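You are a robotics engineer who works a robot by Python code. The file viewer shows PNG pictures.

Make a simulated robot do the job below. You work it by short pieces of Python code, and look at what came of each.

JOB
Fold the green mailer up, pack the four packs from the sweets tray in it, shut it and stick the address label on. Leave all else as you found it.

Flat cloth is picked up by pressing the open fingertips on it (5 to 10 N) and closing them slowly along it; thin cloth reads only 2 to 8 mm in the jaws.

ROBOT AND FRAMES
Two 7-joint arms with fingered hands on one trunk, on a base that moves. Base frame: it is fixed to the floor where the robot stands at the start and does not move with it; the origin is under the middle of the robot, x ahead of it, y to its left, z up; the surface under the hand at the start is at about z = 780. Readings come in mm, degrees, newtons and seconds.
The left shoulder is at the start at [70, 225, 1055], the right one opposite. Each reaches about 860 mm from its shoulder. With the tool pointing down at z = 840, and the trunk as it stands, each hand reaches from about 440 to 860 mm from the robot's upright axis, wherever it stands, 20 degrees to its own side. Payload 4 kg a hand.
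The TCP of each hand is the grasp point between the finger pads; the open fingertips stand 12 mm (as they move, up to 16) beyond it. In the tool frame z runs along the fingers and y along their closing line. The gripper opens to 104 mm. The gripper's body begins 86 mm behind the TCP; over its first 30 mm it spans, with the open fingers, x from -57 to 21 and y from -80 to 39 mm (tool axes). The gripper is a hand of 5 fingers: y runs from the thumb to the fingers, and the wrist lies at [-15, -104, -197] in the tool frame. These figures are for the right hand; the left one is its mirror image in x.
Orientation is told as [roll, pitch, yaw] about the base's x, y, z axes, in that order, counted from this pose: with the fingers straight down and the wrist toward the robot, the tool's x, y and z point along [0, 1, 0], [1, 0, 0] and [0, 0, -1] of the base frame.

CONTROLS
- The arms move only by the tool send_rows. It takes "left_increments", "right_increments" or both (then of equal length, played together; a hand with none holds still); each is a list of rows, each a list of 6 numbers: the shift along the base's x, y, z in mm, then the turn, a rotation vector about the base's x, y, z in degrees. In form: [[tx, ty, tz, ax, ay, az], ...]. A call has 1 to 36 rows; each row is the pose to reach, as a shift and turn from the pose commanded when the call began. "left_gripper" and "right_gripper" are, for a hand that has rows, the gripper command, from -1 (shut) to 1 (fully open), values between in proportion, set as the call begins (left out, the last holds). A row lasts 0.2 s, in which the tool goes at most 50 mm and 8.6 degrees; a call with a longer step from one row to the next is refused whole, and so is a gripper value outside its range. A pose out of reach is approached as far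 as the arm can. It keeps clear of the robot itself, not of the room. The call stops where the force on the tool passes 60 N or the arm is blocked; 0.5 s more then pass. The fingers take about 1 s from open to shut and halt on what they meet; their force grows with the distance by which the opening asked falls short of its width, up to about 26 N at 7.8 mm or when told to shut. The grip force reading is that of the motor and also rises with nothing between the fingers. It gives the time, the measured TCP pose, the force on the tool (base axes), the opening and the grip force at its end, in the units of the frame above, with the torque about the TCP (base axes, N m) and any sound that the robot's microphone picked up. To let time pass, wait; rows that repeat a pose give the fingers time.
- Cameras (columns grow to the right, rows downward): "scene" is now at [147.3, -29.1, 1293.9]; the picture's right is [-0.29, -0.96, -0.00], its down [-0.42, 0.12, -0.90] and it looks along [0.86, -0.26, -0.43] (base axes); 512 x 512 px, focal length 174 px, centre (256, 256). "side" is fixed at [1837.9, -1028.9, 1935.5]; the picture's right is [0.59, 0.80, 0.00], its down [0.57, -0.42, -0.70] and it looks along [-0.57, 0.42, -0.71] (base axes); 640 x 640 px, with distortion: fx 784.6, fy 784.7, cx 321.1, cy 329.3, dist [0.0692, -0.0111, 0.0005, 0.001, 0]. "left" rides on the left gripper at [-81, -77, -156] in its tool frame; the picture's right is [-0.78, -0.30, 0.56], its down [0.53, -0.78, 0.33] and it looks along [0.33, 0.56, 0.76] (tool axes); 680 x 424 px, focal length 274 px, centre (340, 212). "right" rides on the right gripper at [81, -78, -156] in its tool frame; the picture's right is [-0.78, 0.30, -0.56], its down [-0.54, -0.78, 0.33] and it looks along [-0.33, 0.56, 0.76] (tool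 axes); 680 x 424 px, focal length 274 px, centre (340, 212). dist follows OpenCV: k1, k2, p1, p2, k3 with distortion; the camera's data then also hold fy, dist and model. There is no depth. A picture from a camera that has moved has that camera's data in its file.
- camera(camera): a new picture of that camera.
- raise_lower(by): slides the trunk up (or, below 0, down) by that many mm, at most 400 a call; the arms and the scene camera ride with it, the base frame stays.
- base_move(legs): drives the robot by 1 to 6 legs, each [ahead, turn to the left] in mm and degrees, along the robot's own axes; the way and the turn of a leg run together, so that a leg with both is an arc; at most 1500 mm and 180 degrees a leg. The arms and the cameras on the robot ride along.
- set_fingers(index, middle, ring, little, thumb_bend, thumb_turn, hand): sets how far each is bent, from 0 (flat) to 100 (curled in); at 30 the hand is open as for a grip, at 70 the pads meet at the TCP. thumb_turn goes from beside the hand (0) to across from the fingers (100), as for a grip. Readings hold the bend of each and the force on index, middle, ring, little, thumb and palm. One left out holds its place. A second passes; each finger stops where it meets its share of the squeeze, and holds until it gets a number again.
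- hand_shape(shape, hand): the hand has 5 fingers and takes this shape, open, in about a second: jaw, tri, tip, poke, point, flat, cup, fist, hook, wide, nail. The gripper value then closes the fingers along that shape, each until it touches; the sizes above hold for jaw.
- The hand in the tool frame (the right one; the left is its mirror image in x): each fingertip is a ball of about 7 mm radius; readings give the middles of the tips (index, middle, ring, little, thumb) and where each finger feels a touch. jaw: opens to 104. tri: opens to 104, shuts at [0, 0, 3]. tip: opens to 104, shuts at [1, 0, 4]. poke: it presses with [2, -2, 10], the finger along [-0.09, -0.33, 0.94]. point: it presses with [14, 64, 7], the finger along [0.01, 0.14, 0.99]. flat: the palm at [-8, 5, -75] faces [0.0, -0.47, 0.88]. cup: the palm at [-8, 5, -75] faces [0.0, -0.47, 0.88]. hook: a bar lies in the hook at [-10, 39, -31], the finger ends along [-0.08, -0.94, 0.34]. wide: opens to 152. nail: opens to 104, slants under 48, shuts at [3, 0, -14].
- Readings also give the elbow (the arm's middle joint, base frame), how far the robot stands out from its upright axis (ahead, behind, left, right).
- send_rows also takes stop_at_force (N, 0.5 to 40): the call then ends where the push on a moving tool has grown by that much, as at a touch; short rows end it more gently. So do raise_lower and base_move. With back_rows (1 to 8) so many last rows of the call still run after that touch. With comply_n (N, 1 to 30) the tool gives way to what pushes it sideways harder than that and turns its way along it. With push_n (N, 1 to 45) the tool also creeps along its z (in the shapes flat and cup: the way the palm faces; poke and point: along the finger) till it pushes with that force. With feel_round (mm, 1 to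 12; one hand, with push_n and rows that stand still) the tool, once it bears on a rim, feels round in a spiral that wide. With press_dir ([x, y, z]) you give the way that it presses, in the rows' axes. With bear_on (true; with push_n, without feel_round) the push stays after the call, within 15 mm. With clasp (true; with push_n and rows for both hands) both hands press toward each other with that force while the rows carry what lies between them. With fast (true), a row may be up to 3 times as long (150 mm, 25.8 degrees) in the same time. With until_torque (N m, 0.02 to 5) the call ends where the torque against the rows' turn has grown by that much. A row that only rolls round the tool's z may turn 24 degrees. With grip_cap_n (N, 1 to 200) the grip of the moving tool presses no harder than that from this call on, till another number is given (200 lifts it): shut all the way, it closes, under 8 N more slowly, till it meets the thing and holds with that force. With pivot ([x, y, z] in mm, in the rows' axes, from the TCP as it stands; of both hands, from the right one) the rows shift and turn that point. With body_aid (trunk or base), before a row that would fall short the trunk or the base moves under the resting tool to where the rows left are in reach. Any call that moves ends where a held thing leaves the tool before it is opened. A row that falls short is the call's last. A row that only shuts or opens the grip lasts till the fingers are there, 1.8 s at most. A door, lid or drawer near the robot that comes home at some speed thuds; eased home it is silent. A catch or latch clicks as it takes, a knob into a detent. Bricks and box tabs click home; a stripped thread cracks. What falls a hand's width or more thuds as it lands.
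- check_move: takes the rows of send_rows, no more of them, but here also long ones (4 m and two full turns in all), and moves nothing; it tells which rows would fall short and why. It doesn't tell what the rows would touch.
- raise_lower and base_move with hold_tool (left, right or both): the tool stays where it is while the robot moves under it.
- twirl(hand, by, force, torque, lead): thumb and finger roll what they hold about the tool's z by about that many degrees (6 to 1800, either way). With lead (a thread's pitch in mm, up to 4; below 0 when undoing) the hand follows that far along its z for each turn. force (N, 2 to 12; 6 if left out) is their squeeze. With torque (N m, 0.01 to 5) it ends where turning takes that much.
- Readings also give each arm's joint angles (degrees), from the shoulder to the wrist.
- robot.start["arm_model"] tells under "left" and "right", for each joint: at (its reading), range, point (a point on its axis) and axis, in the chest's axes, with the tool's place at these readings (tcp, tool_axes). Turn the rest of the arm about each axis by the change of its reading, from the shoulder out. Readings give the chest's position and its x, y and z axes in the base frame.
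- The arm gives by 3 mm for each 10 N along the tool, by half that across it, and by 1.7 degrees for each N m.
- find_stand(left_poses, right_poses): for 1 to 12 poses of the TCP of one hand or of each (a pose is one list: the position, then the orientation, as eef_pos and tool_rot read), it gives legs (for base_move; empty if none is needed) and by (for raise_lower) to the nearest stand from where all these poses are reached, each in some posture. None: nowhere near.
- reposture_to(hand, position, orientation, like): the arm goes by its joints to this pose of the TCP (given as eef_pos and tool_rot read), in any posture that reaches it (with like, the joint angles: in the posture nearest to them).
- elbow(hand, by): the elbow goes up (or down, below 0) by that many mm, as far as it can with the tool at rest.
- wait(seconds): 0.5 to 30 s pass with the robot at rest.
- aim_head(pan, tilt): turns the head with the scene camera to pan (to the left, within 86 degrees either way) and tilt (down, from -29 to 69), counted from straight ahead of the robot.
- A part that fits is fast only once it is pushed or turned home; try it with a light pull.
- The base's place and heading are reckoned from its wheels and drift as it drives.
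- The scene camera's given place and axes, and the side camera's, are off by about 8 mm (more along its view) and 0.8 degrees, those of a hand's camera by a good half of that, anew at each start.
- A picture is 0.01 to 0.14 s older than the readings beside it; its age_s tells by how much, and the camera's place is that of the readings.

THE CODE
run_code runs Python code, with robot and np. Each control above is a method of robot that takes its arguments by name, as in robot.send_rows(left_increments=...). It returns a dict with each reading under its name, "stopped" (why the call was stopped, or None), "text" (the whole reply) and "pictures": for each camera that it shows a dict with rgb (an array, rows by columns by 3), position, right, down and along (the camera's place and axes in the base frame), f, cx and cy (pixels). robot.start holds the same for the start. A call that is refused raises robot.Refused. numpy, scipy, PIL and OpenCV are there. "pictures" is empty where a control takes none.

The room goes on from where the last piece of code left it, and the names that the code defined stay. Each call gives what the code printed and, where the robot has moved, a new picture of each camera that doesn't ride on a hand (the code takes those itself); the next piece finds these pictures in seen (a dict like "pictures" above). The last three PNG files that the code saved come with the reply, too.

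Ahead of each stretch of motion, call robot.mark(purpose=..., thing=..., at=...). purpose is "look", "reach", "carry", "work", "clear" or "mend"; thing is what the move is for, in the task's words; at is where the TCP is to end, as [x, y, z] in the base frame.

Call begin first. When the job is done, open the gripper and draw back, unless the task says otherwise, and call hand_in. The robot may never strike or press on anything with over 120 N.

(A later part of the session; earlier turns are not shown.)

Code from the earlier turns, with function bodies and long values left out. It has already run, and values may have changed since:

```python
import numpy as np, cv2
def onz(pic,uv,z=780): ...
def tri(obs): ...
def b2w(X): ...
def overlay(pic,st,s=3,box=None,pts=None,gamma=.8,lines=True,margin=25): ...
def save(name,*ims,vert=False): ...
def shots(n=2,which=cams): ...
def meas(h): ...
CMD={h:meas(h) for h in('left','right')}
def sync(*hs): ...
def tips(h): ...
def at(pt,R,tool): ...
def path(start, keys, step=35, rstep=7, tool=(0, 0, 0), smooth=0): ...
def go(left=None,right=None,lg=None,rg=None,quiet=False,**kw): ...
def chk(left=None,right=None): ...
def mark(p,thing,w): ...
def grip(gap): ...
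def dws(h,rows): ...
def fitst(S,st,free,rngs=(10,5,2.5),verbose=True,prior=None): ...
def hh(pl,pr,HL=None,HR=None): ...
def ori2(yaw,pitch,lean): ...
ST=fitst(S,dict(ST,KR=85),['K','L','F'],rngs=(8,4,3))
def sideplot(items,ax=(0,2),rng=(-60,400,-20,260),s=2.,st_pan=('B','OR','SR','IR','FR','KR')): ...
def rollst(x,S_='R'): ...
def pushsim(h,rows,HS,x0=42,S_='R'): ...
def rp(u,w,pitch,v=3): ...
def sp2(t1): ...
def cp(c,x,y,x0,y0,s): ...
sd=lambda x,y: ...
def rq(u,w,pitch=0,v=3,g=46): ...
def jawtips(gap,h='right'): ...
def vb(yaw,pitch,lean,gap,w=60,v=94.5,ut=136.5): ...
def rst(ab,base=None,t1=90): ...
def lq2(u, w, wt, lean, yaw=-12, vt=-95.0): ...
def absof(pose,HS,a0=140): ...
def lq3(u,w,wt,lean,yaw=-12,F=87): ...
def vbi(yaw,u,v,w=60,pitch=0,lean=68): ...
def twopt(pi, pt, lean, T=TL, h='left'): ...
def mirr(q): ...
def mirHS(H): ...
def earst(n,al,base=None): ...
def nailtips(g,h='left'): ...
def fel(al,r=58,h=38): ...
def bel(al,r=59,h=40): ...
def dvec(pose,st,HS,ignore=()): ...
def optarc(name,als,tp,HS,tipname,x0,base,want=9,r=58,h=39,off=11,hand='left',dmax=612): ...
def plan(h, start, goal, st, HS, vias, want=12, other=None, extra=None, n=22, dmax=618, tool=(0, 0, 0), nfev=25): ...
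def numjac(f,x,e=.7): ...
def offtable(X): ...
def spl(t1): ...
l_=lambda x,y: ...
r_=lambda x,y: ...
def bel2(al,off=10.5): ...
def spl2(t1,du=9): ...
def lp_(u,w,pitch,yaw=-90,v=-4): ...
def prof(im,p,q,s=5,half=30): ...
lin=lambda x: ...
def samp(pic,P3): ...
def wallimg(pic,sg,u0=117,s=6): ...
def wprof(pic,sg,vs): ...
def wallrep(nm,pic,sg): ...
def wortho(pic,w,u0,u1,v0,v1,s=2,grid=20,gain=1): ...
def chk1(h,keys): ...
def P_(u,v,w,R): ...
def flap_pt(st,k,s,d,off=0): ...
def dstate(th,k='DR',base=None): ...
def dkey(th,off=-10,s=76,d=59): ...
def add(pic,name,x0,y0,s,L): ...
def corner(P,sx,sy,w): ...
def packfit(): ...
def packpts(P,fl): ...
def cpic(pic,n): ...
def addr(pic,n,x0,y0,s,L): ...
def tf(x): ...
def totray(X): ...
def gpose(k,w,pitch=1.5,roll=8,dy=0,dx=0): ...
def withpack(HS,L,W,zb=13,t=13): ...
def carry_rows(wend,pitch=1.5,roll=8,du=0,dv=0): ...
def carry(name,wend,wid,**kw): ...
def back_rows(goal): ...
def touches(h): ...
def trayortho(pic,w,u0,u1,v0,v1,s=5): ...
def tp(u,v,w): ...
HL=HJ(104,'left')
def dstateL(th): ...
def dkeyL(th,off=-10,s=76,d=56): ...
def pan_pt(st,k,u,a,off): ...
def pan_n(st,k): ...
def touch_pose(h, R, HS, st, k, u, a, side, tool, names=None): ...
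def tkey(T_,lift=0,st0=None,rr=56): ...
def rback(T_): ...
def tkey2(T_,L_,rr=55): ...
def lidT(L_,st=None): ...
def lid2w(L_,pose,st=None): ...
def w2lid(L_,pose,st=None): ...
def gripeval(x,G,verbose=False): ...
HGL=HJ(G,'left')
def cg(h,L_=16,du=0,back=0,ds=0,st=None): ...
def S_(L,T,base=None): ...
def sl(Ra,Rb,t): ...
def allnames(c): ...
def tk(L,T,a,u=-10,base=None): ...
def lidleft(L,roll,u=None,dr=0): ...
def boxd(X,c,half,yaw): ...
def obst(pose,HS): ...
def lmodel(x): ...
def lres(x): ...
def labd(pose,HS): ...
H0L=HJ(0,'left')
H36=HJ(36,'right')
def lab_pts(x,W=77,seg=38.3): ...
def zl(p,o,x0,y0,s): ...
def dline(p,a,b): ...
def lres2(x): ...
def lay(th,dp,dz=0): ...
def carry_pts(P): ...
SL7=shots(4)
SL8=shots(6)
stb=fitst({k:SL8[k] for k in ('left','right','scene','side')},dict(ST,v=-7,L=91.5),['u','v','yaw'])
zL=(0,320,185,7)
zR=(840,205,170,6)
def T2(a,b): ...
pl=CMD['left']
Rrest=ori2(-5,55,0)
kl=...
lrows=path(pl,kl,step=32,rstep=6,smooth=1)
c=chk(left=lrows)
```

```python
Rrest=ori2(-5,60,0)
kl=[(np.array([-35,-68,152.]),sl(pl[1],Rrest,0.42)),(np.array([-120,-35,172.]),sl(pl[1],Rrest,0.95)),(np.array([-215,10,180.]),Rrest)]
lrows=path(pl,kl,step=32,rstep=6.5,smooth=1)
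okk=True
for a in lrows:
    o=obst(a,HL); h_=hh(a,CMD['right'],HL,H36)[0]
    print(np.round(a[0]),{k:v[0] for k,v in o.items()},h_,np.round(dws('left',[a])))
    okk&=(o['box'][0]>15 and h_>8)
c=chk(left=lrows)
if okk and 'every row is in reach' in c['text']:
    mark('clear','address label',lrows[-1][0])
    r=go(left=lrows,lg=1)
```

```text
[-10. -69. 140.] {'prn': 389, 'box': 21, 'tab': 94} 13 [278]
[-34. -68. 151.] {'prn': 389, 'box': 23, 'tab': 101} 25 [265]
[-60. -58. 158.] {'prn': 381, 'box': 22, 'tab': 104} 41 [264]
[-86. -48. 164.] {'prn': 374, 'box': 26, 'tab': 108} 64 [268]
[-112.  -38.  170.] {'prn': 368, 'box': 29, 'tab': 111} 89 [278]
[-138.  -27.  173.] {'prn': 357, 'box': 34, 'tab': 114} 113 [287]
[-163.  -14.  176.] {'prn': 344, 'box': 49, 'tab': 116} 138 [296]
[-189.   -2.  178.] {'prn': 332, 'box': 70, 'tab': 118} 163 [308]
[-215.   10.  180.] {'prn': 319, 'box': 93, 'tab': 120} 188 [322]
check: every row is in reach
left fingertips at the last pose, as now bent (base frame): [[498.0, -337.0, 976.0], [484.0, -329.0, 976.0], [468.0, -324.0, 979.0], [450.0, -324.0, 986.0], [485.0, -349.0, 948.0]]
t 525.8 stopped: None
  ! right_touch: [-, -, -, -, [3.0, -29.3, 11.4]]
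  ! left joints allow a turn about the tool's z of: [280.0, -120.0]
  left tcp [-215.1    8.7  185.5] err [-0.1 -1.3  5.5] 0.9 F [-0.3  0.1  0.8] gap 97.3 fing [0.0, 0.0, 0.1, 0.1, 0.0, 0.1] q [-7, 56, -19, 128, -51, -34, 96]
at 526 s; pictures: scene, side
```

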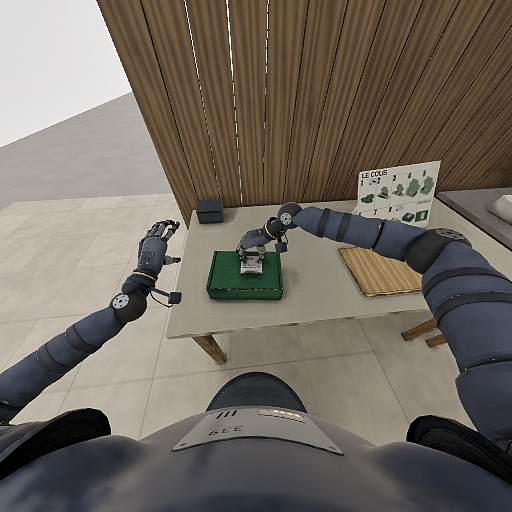

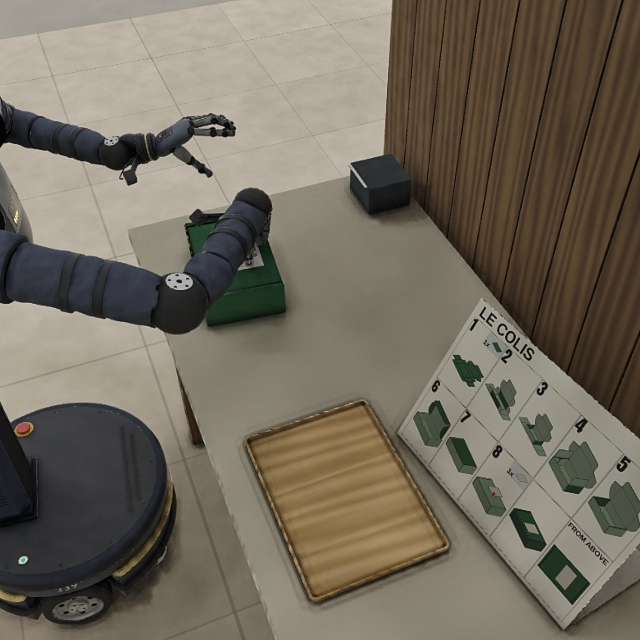

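```python
RW=ori2(87,-6,0); FM=np.array([-2.5,24.5,4.])
def wl(v): return 86.3+0.028*(v-18)
def fpz(u,v,dz=0): return at(np.array([u,v,wl(v)+dz]),RW,FM)
pr=CMD['right']
rows=[(pr[0]+[0,0,8],pr[1]),at(np.array([6,28,98.]),sl(pr[1],RW,0.5),FM),fpz(16,31,10),fpz(17,31,5)]
mark('work','address label',fpz(21,-54)[0])
r=go(right=rows)
print(np.round(tips('right'),1))
off_=meas('right')[0]-CMD['right'][0]; print(off_)
sync('right')
r=go(right=[CMD['right']]*3,push_n=8,press_dir=[0,0,-1]); sync('right')
print(np.round(tips('right'),1),touches('right'))
```

```text
t 527.6 stopped: None
  ! right joints allow a turn about the tool's z of: [210.0, -90.0]
  right tcp [40.1 25.8 95.8] err [-0.7 -1.5 -2.4] 0.2 F [-0.2 -0.2  0.1] gap 35.0 fing [0.1, 0.0, 0.0, 0.1, 0.1, 0.0] q [81, 23, -92, 83, 98, -56, -31]
[[ 16.4  20.7  89.3]
 [ 16.3  38.   88.7]
 [ 15.9  55.   93. ]
 [ 14.   70.2 105.4]
 [ 66.4  24.6  95. ]]
[-0.68943067 -1.46306451 -2.42680382]
t 528.9 stopped: None
  ! left_mean force: [0.0, 0.16, -0.15]
  ! right_mean force: [0.51, -0.41, 5.84]
  ! right_touch: [[8.8, 24.8, 11.9], [-14.4, 22.0, 10.5], -, -, -]
  ! right joints allow a turn about the tool's z of: [210.0, -90.0]
  right tcp [39.7 26.2 92.6] err [0. 0. 0.] 0.0 F [0.3 1.2 7.8] gap 34.5 fing [6.0, 2.1, 0.1, 0.1, 0.0, 0.0] q [80, 23, -92, 83, 98, -56, -32]
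[[ 16.4  20.9  86.3]
 [ 16.9  37.8  86.3]
 [ 15.4  55.4  90.1]
 [ 13.7  70.5 102.6]
 [ 66.   25.   91.5]] [(0, array([15.74842064, 18.51687286, 78.39515756])), (1, array([19.52035133, 41.56174059, 80.05244759]))]
at 529 s; pictures: scene, side
```

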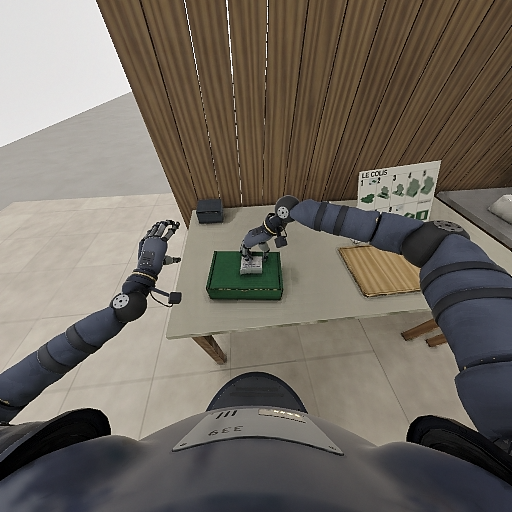

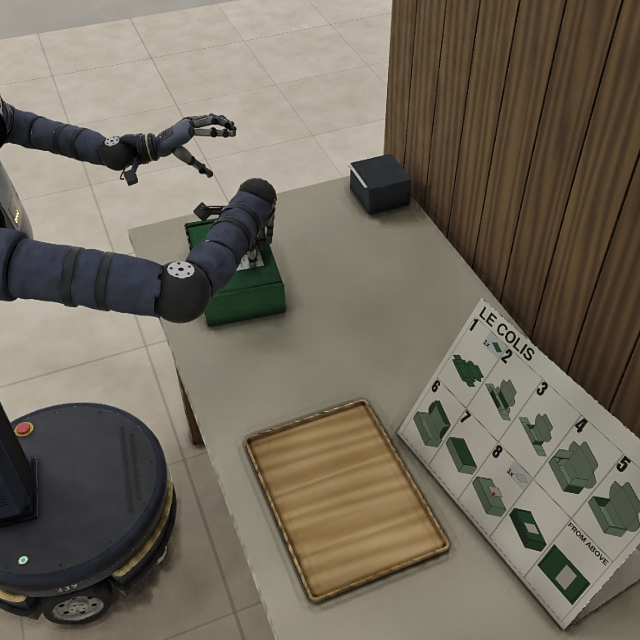

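```python
pr=CMD['right']
rows=[(pr[0]+np.array([-dv*0.04,dv,0.028*dv]),pr[1]) for dv in np.linspace(-8,-83,11)]
r=go(right=rows,push_n=8,press_dir=[0,0,-1],stop_at_force=7); sync('right')
print(np.round(tips('right'),1),touches('right'))
SL9=shots(4)
stb=fitst({k:SL9[k] for k in ('left','right','scene','side')},ST,['u','v','yaw'])
save('a.png',overlay(SL9['right'],stb,s=2.5,box=(0,0,680,424),lines=False))
save('b.png',overlay(SL9['scene'],stb,s=10,box=(200,230,295,305),lines=False),overlay(SL9['left'],stb,s=2.5,box=(380,100,680,424),lines=False))
```

```text
t 533.7 stopped: stopped in row 8 (right hand): the force on the tool changed by as much as was asked; the commanded pose now lies on the row's line, as far along as the tool got
  ! right_touch: [-, [-12.9, 25.0, 12.2], -, -, -]
  ! right joints allow a turn about the tool's z of: [180.0, -150.0]
  ! stopped in row 8 (right hand): the force on the tool changed by as much as was asked; the commanded pose now lies on the row's line, as far along as the tool got
  right tcp [ 40.4 -17.2  92.2] err [0. 0. 0.] 0.0 F [0.3 0.8 2.5] gap 34.8 fing [0.1, 1.9, 0.0, 0.0, 0.1, 0.0] q [80, 27, -93, 95, 92, -53, -22]
[[ 14.6 -21.   86. ]
 [ 15.3  -5.2  86.1]
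 [ 16.3  12.2  89.9]
 [ 14.6  27.2 102.4]
 [ 66.6 -18.5  91.1]] [(1, array([17.34992572, -2.96920245, 77.76403601]))]
{'left': 32, 'right': 49, 'scene': 105, 'side': 51} med 0.26 {'u': (-1.7, 0.2), 'v': (-13.8, 0.2), 'yaw': (0.2, 0.1)}
at 539 s; pictures: scene, side, a.png, b.png
```

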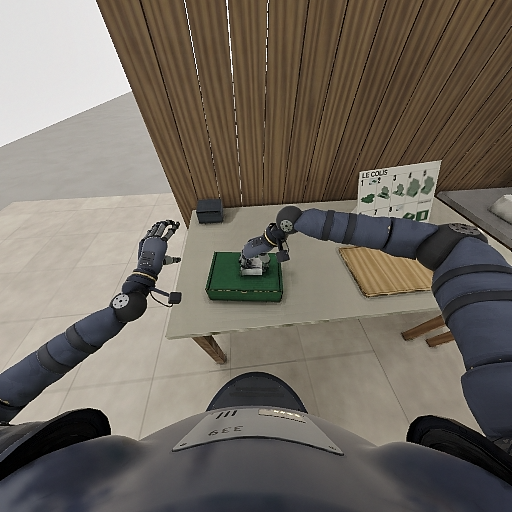

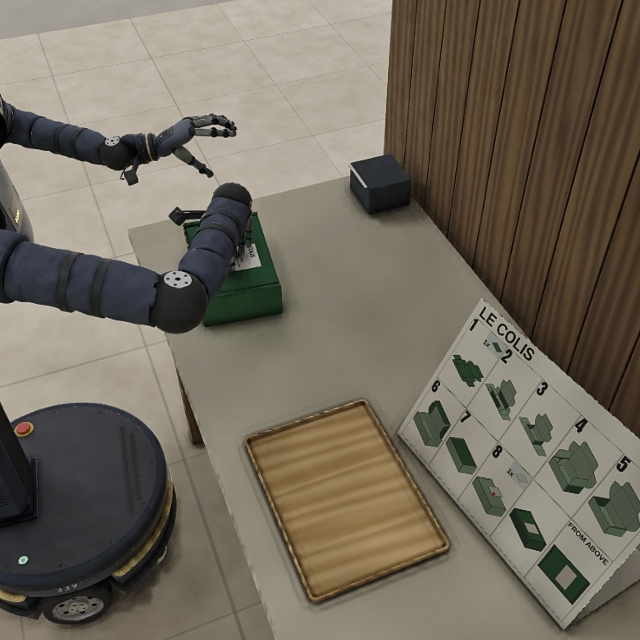

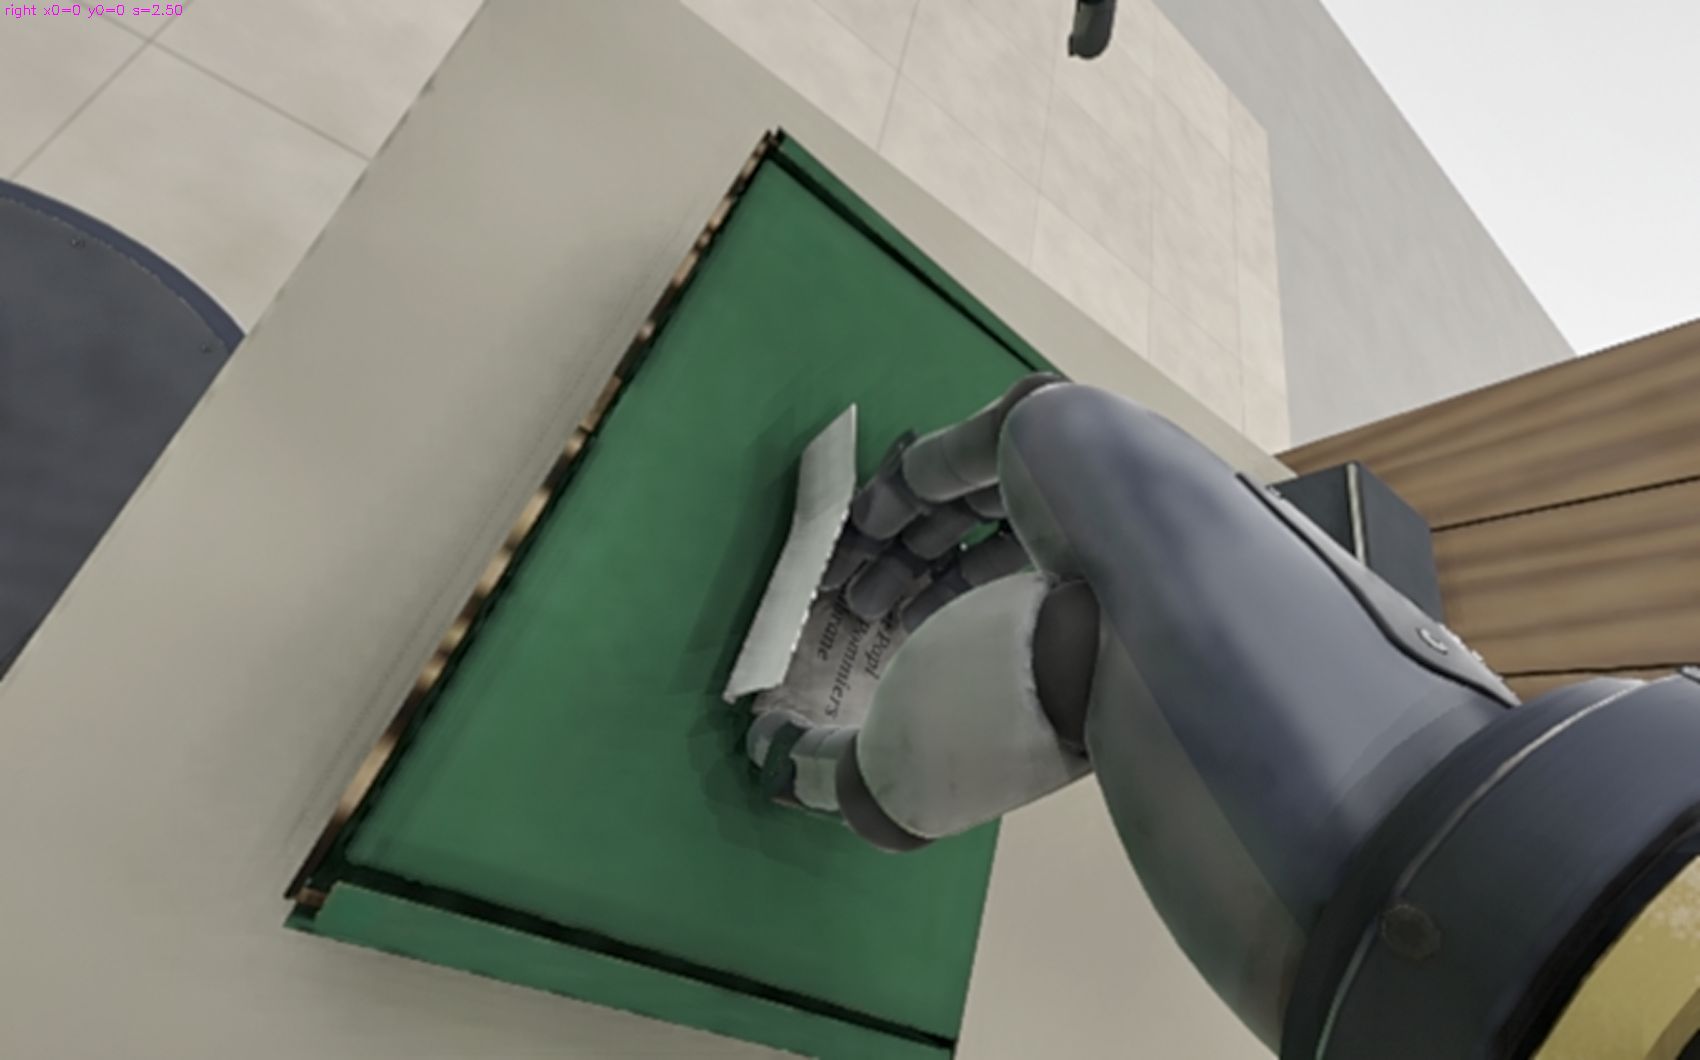

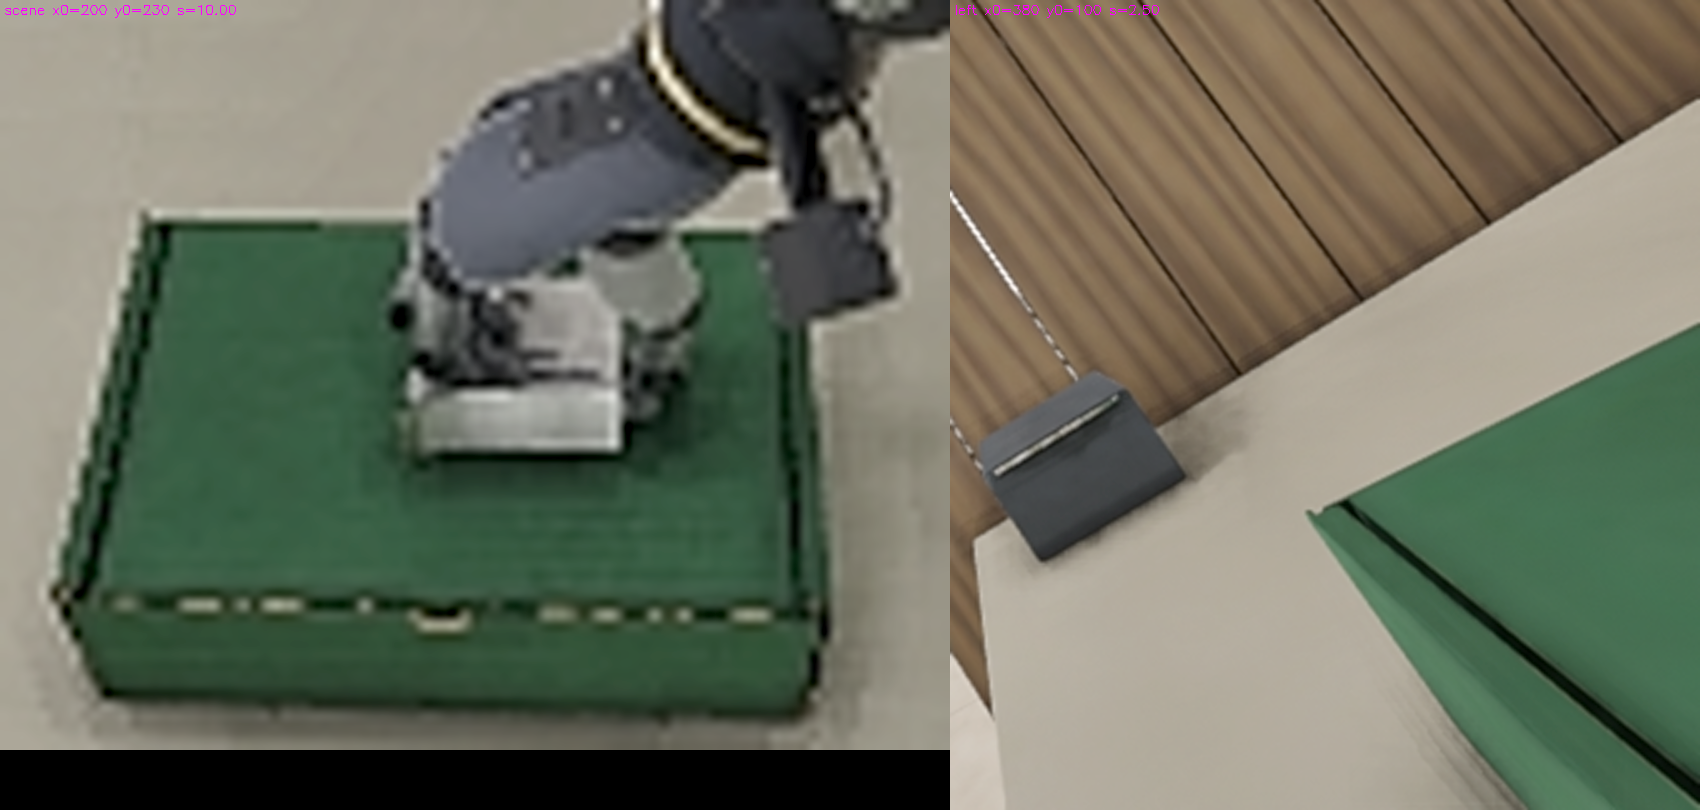

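```python
SL9=shots(10)
save('a.png',overlay(SL9['right'],stb,s=8,box=(270,145,385,300),lines=False,gamma=0.6),overlay(SL9['scene'],stb,s=20,box=(230,248,275,285),lines=False,gamma=0.7))
save('b.png',overlay(SL9['side'],stb,s=12,box=(200,220,290,300),lines=False,gamma=0.7),overlay(SL7['left'],stb,s=7,box=(300,190,420,310),lines=False,gamma=0.6))
```

```text
at 552 s; pictures: a.png, b.png
```

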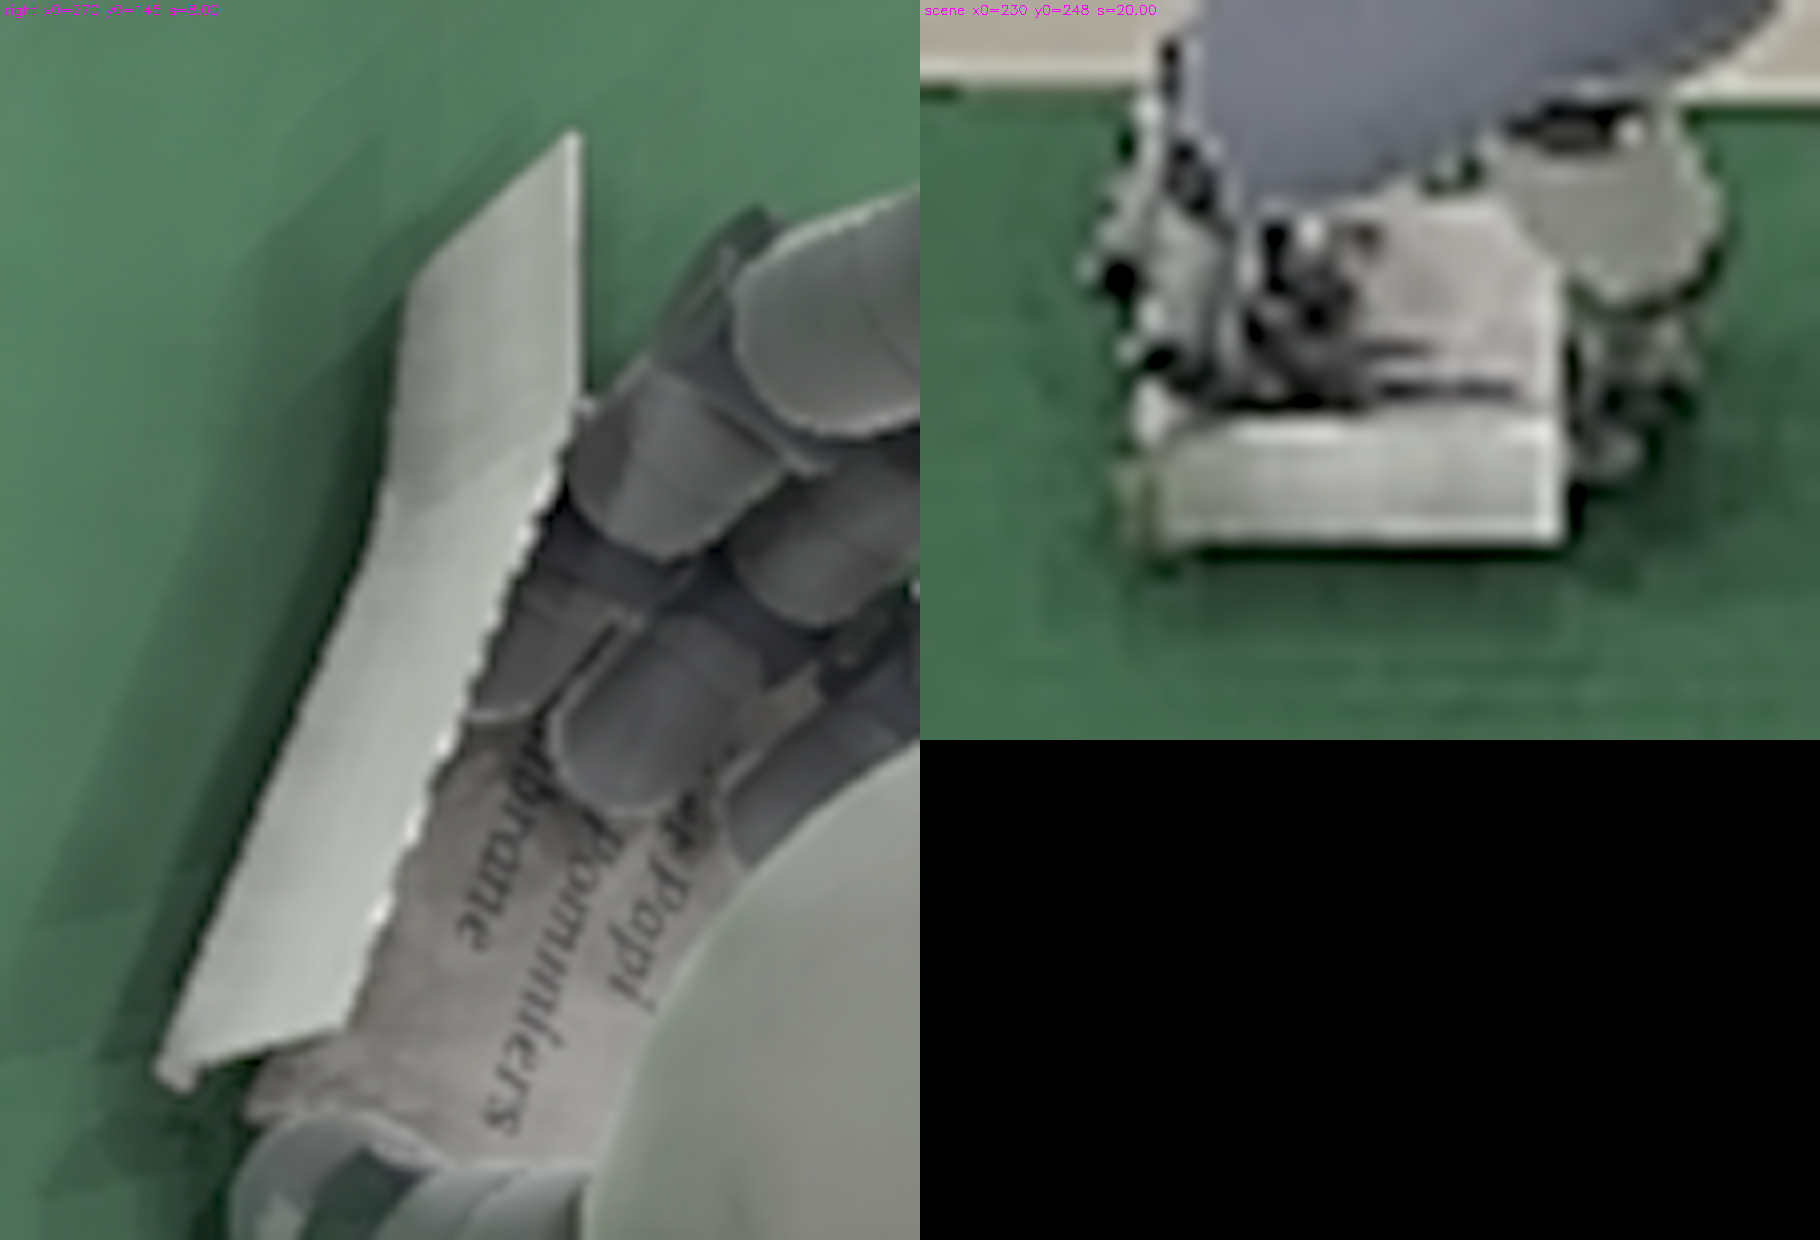

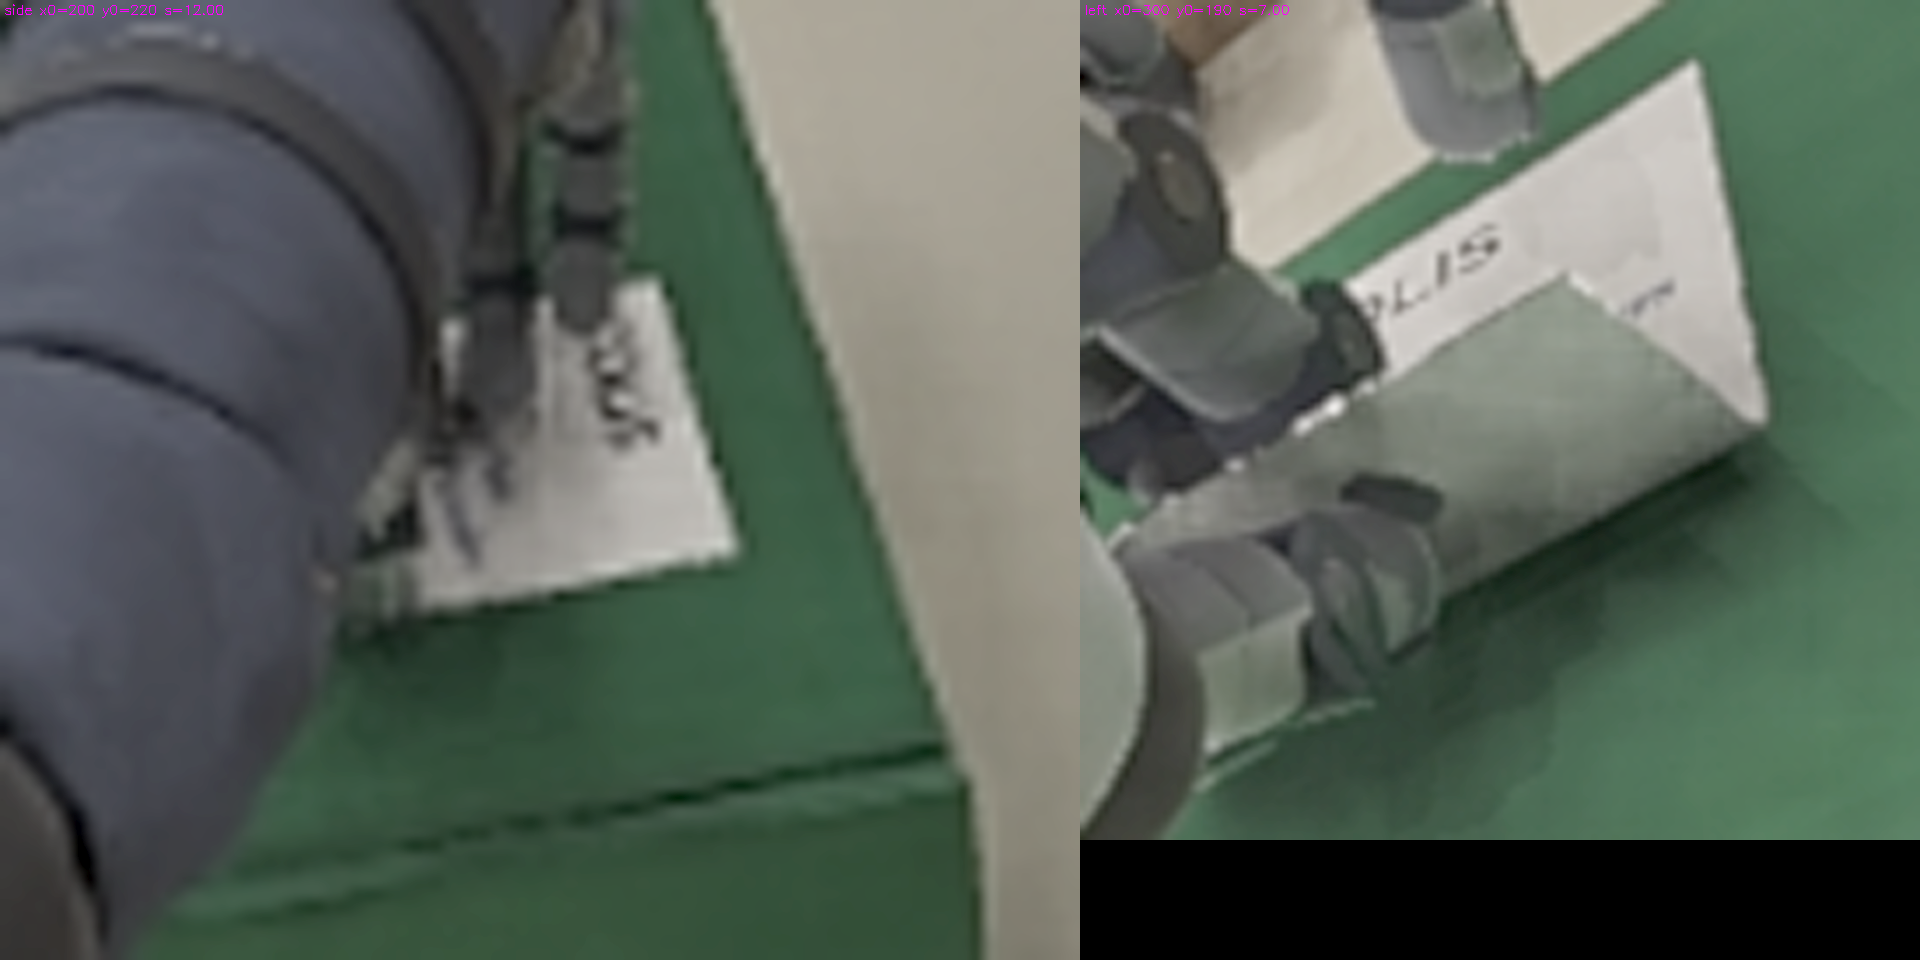

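```python
zR=(0,270,145,8); zS=(920,230,248,20)
def onu(pic,uv,u):
    a=b2w(onz(pic,uv,780.32+70)); b=b2w(onz(pic,uv,780.32+120)); t=(u-a[0])/(b[0]-a[0]); return a+t*(b-a)
for nm,p,us in [('fold r',(160,1075),(57,59,61)),('fold r2',(185,1092),(57,59,61)),('free r',(345,1025),(57,59,61)),('main r',(245,1110),(57,59,61)),('main r up',(275,1050),(57,59)),('free tile',(578,420),(6,8)),('fold tile',(378,525),(6,8)),('free l',(575,132),(-19,-16)),('fold l',(408,285),(-19,-16))]:
    print(nm,[np.round(onu(SL9['right'],zl(p,*zR),u),1).tolist() for u in us])
for nm,a,b in [('fold r',(160,1075),(1565,545)),('free r',(345,1025),(1565,420)),('fold l',(408,285),(1125,565))]:
    X,e=tri([(SL9['right'],zl(a,*zR)),(SL9['scene'],zl(b,*zS))]); print(nm,np.round(b2w(X),1),np.round(e[0],1))
for p in [(740,552),(660,278)]: print('far',np.round(b2w(onz(SL9['side'],zl(p,0,200,220,12),780.32+80)),1))
for p in [(965,775)]: print('box br',np.round(b2w(onz(SL9['side'],zl(p,0,200,220,12),780.32+81)),1))
print(np.round(b2w(SL9['right']['position'])))
A=robot.camera(camera='right'); B=robot.camera(camera='right'); print(A['clock'] if 'clock' in A else A.keys(),B.get('clock'))
```

```text
fold r [[57.0, -31.5, 72.5], [59.0, -35.0, 82.1], [61.0, -38.5, 91.6]]
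fold r2 [[57.0, -28.1, 70.6], [59.0, -31.8, 80.3], [61.0, -35.5, 90.0]]
free r [[57.0, -35.3, 113.4], [59.0, -38.6, 120.8], [61.0, -41.9, 128.2]]
main r [[57.0, -23.9, 74.6], [59.0, -27.8, 84.0], [61.0, -31.7, 93.5]]
main r up [[57.0, -33.1, 98.1], [59.0, -36.6, 106.4]]
free tile [[6.0, -36.1, 115.8], [8.0, -37.5, 118.9]]
fold tile [[6.0, -36.2, 82.2], [8.0, -37.6, 86.1]]
free l [[-19.0, -45.0, 113.9], [-16.0, -46.3, 117.5]]
fold l [[-19.0, -42.2, 80.3], [-16.0, -43.7, 84.8]]
fold r [ 58.8 -35.7  86.3] 1.3
free r [ 58.4 -38.5 125.1] 2.3
fold l [-17.  -42.5  85.2] 1.4
far [54.1 44.2 80. ]
far [-23.3  43.9  80. ]
box br [121.4  70.7  81. ]
[ 95. -97. 253.]
dict_keys(['stopped', 'text', 'taken', 'pictures']) None
at 554 s; pictures: none, as the robot has not moved
```

```python
ST.update(u=-1.0,v=-13.8,yaw=0.8)
IX0=np.array([-6.,7.,4.])
pr=meas('right')
for pitch in (40,45,50,55):
    for yaw in (0,-12):
        Rk=ori2(yaw,pitch,0)
        a=at(np.array([-11,-55,105.]),Rk,IX0); b=at(np.array([-11,-37,105.]),Rk,IX0)
        print(pitch,yaw,obst(a,H0L)['box'],obst(b,H0L)['box'],hh(b,pr,H0L,H36),np.round(dws('left',[a])),np.round([b[0]+Rk@np.array(t) for t in [(11,7,4),(28,8,0),(0,-8,3)]]).tolist())
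N,C,rr=H36; X=pr[0]+C@pr[1].T
print([(str(n),np.round(x).tolist(),round(float(q))) for n,x,q in zip(N,X,rr) if n in('index','index_tip')][::2])
```

```text
40 0 (7, np.str_('thumb_tip')) (7, np.str_('thumb_tip')) (1, 'index', 'index') [301] [[-28.0, -37.0, 105.0], [-45.0, -39.0, 109.0], [-17.0, -49.0, 96.0]]
40 -12 (7, np.str_('thumb_tip')) (7, np.str_('thumb_tip')) (2, 'index', 'index') [290] [[-28.0, -33.0, 105.0], [-45.0, -32.0, 109.0], [-19.0, -48.0, 96.0]]
45 0 (6, np.str_('thumb_tip')) (6, np.str_('thumb_tip')) (3, 'index', 'index') [311] [[-28.0, -37.0, 105.0], [-45.0, -39.0, 109.0], [-17.0, -48.0, 95.0]]
45 -12 (6, np.str_('thumb_tip')) (6, np.str_('thumb_tip')) (3, 'index', 'index') [299] [[-28.0, -33.0, 105.0], [-45.0, -32.0, 109.0], [-19.0, -47.0, 95.0]]
50 0 (5, np.str_('thumb_tip')) (5, np.str_('thumb_tip')) (4, 'index_tip', 'index') [322] [[-28.0, -37.0, 105.0], [-45.0, -39.0, 108.0], [-17.0, -47.0, 94.0]]
50 -12 (5, np.str_('thumb_tip')) (5, np.str_('thumb_tip')) (4, 'index_tip', 'index') [311] [[-28.0, -33.0, 105.0], [-45.0, -32.0, 108.0], [-19.0, -46.0, 94.0]]
55 0 (4, np.str_('thumb_tip')) (4, np.str_('thumb_tip')) (4, 'index_tip', 'index') [336] [[-28.0, -37.0, 105.0], [-45.0, -40.0, 108.0], [-17.0, -46.0, 93.0]]
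55 -12 (4, np.str_('thumb_tip')) (4, np.str_('thumb_tip')) (4, 'index_tip', 'index') [324] [[-28.0, -33.0, 105.0], [-45.0, -33.0, 108.0], [-19.0, -45.0, 93.0]]
[('index', [3.0, -27.0, 175.0], 10), ('index', [1.0, -26.0, 162.0], 10), ('index', [-1.0, -25.0, 148.0], 9), ('index', [-2.0, -24.0, 135.0], 9), ('index', [-3.0, -24.0, 128.0], 9), ('index', [-0.0, -23.0, 116.0], 8), ('index', [3.0, -23.0, 104.0], 8), ('index_tip', [7.0, -22.0, 98.0], 7), ('index_tip', [16.0, -22.0, 86.0], 7)]
at 554 s; pictures: none, as the robot has not moved
```

```python
IX0=np.array([-6.,8.5,4.]); Rk=ori2(-5,50,0)
pl=CMD['left']
offL=meas('left')[0]-pl[0]; print(offL); sync('left'); pl=CMD['left']
kl=[at(np.array([-130,-35,180.]),sl(pl[1],Rk,0.3),IX0),at(np.array([-50,-66,138.]),sl(pl[1],Rk,0.9),IX0),at(np.array([-22,-66,112.]),Rk,IX0),at(np.array([-11,-58,106.]),Rk,IX0)]
lrows=path(pl,kl,step=26,rstep=6,smooth=1)
okk=True
for i,a in enumerate(lrows):
    HS_=HL if i<2 else (HGL if i<5 else H0L)
    o=obst(a,HS_); h_=hh(a,pr,HS_,H36)[0]
    print(np.round(a[0]),{k:v[0] for k,v in o.items()},h_,np.round(dws('left',[a])))
    okk&=(o['box'][0]>3 and h_>8)
c=chk(left=lrows)
if okk and 'every row is in reach' in c['text']:
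    mark('mend','address label',lrows[-1][0])
    r=go(left=lrows,lg=grip(3))
    print(np.round(tips('left'),1))
    SM=shots(3,['left','right'])
    save('a.png',overlay(SM['left'],ST,s=5,box=(300,180,470,340),lines=False,gamma=0.7),overlay(SM['right'],ST,s=5,box=(230,110,400,310),lines=False,gamma=0.7))
```

```text
[-1.33741592  1.3153356   4.27623111]
[-196.   -2.  182.] {'prn': 332, 'box': 78, 'tab': 122} 176 [302]
[-176.  -16.  180.] {'prn': 345, 'box': 61, 'tab': 120} 156 [288]
[-156.  -30.  177.] {'prn': 362, 'box': 63, 'tab': 138} 131 [276]
[-136.  -43.  175.] {'prn': 375, 'box': 55, 'tab': 136} 111 [266]
[-115.  -51.  164.] {'prn': 381, 'box': 44, 'tab': 126} 89 [265]
[-94. -59. 153.] {'prn': 398, 'box': 56, 'tab': 138} 74 [267]
[-74. -67. 143.] {'prn': 406, 'box': 45, 'tab': 127} 58 [270]
[-54. -74. 131.] {'prn': 412, 'box': 34, 'tab': 116} 45 [277]
[-36. -74. 115.] {'prn': 413, 'box': 17, 'tab': 99} 35 [294]
[-18. -66. 102.] {'prn': 407, 'box': 5, 'tab': 87} 23 [314]
check: every row is in reach
left fingertips at the last pose, as now bent (base frame): [[663.0, -460.0, 927.0], [648.0, -451.0, 926.0], [632.0, -446.0, 929.0], [612.0, -453.0, 939.0], [622.0, -526.0, 836.0]]
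t 558.8 stopped: None
  ! left_touch: [-, -, -, -, [-3.8, -25.8, 12.0]]
  ! left joints allow a turn about the tool's z of: [280.0, -60.0]
  left tcp [-18.2 -68.8 102.5] err [-0.4 -2.8  0.4] 0.4 F [-0.5 -0.4  1.2] gap 31.5 fing [0.1, 0.1, 0.0, 0.0, 1.6, 0.0] q [-5, 26, -49, 129, -62, -53, 69]
[[-11.3 -54.2 114.6]
 [-27.1 -51.1 116.7]
 [-43.8 -52.  120.2]
 [-59.8 -56.9 131.5]
 [-20.3 -81.3  84.5]]
at 560 s; pictures: scene, side, a.png
```

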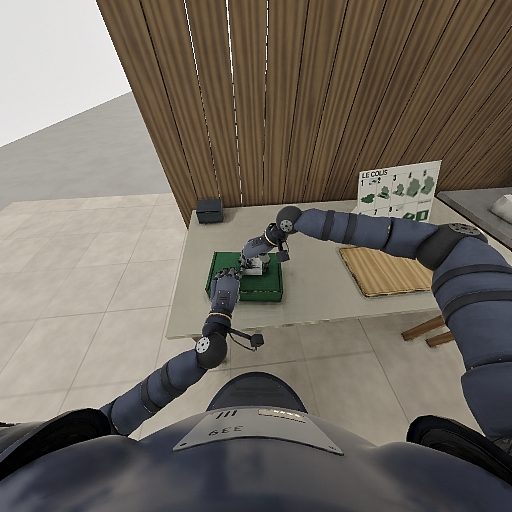

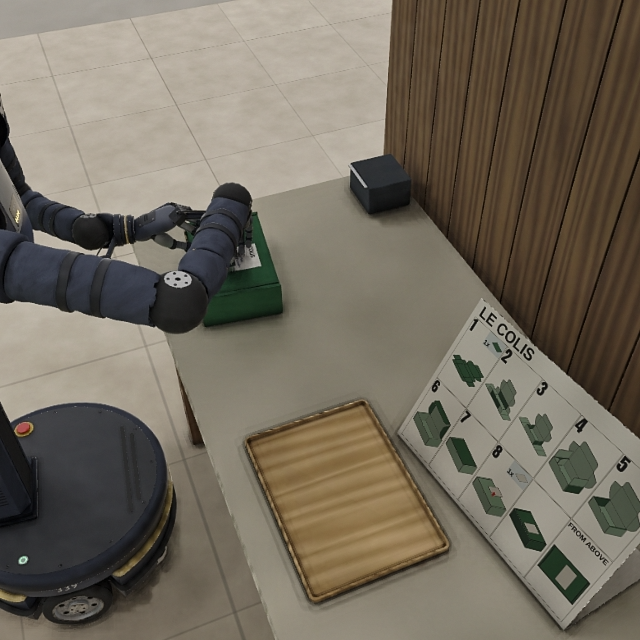

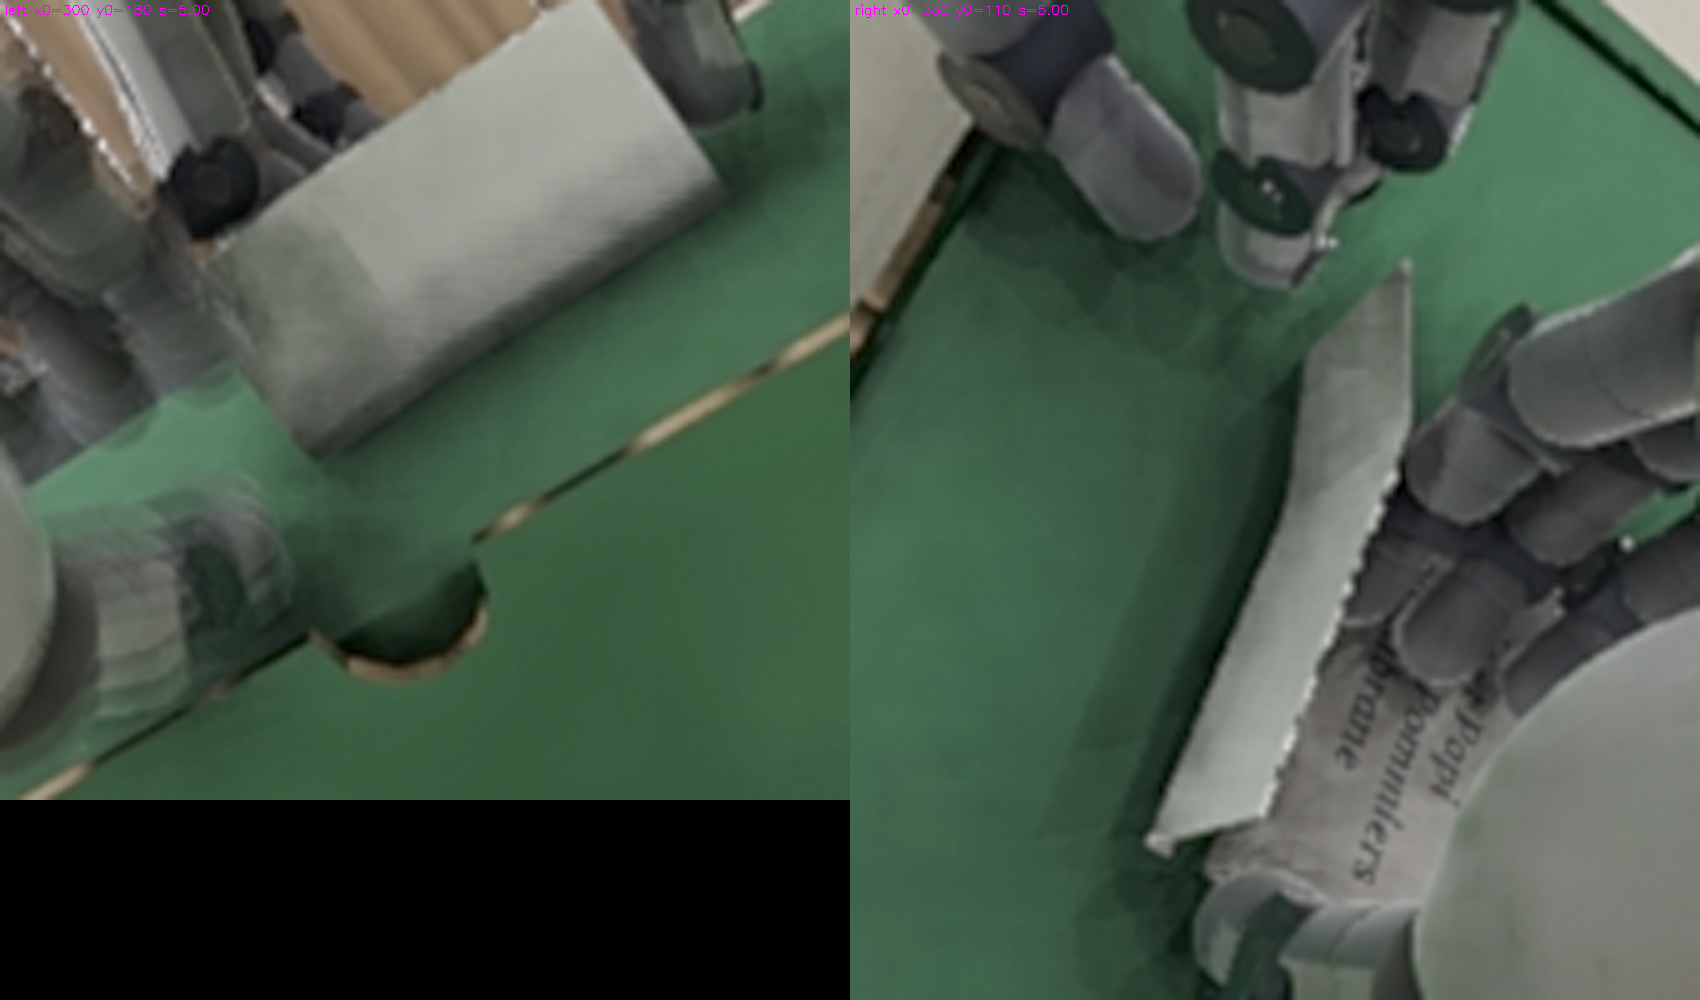

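```python
rows=[at(np.array([-11,v_,105.5]),Rk,IX0) for v_ in (-53,-49,-45,-41,-37.5)]
mark('mend','address label',rows[-1][0])
r=go(left=rows,stop_at_force=3.5)
print(np.round(tips('left'),1),touches('left'),touches('right'))
SM=shots(3,['left','right'])
save('a.png',overlay(SM['left'],ST,s=5,box=(300,160,480,340),lines=False,gamma=0.7),overlay(SM['right'],ST,s=5,box=(230,110,400,310),lines=False,gamma=0.7))
```

```text
t 561.6 stopped: None
  ! left joints allow a turn about the tool's z of: [270.0, -60.0]
  left tcp [-17.5 -47.3 102.4] err [ 0.3 -1.9  0.8] 0.4 F [0.8 1.5 0.4] gap 2.5 fing [0.0, 0.1, 0.0, 0.0, 0.1, 0.1] q [-2, 25, -48, 127, -58, -52, 68]
[[-11.1 -38.8 107.1]
 [-27.3 -38.  106.3]
 [-44.5 -39.2 109.6]
 [-59.7 -45.7 119.3]
 [-17.8 -50.   92.8]] [] []
at 562 s; pictures: scene, side, a.png
```

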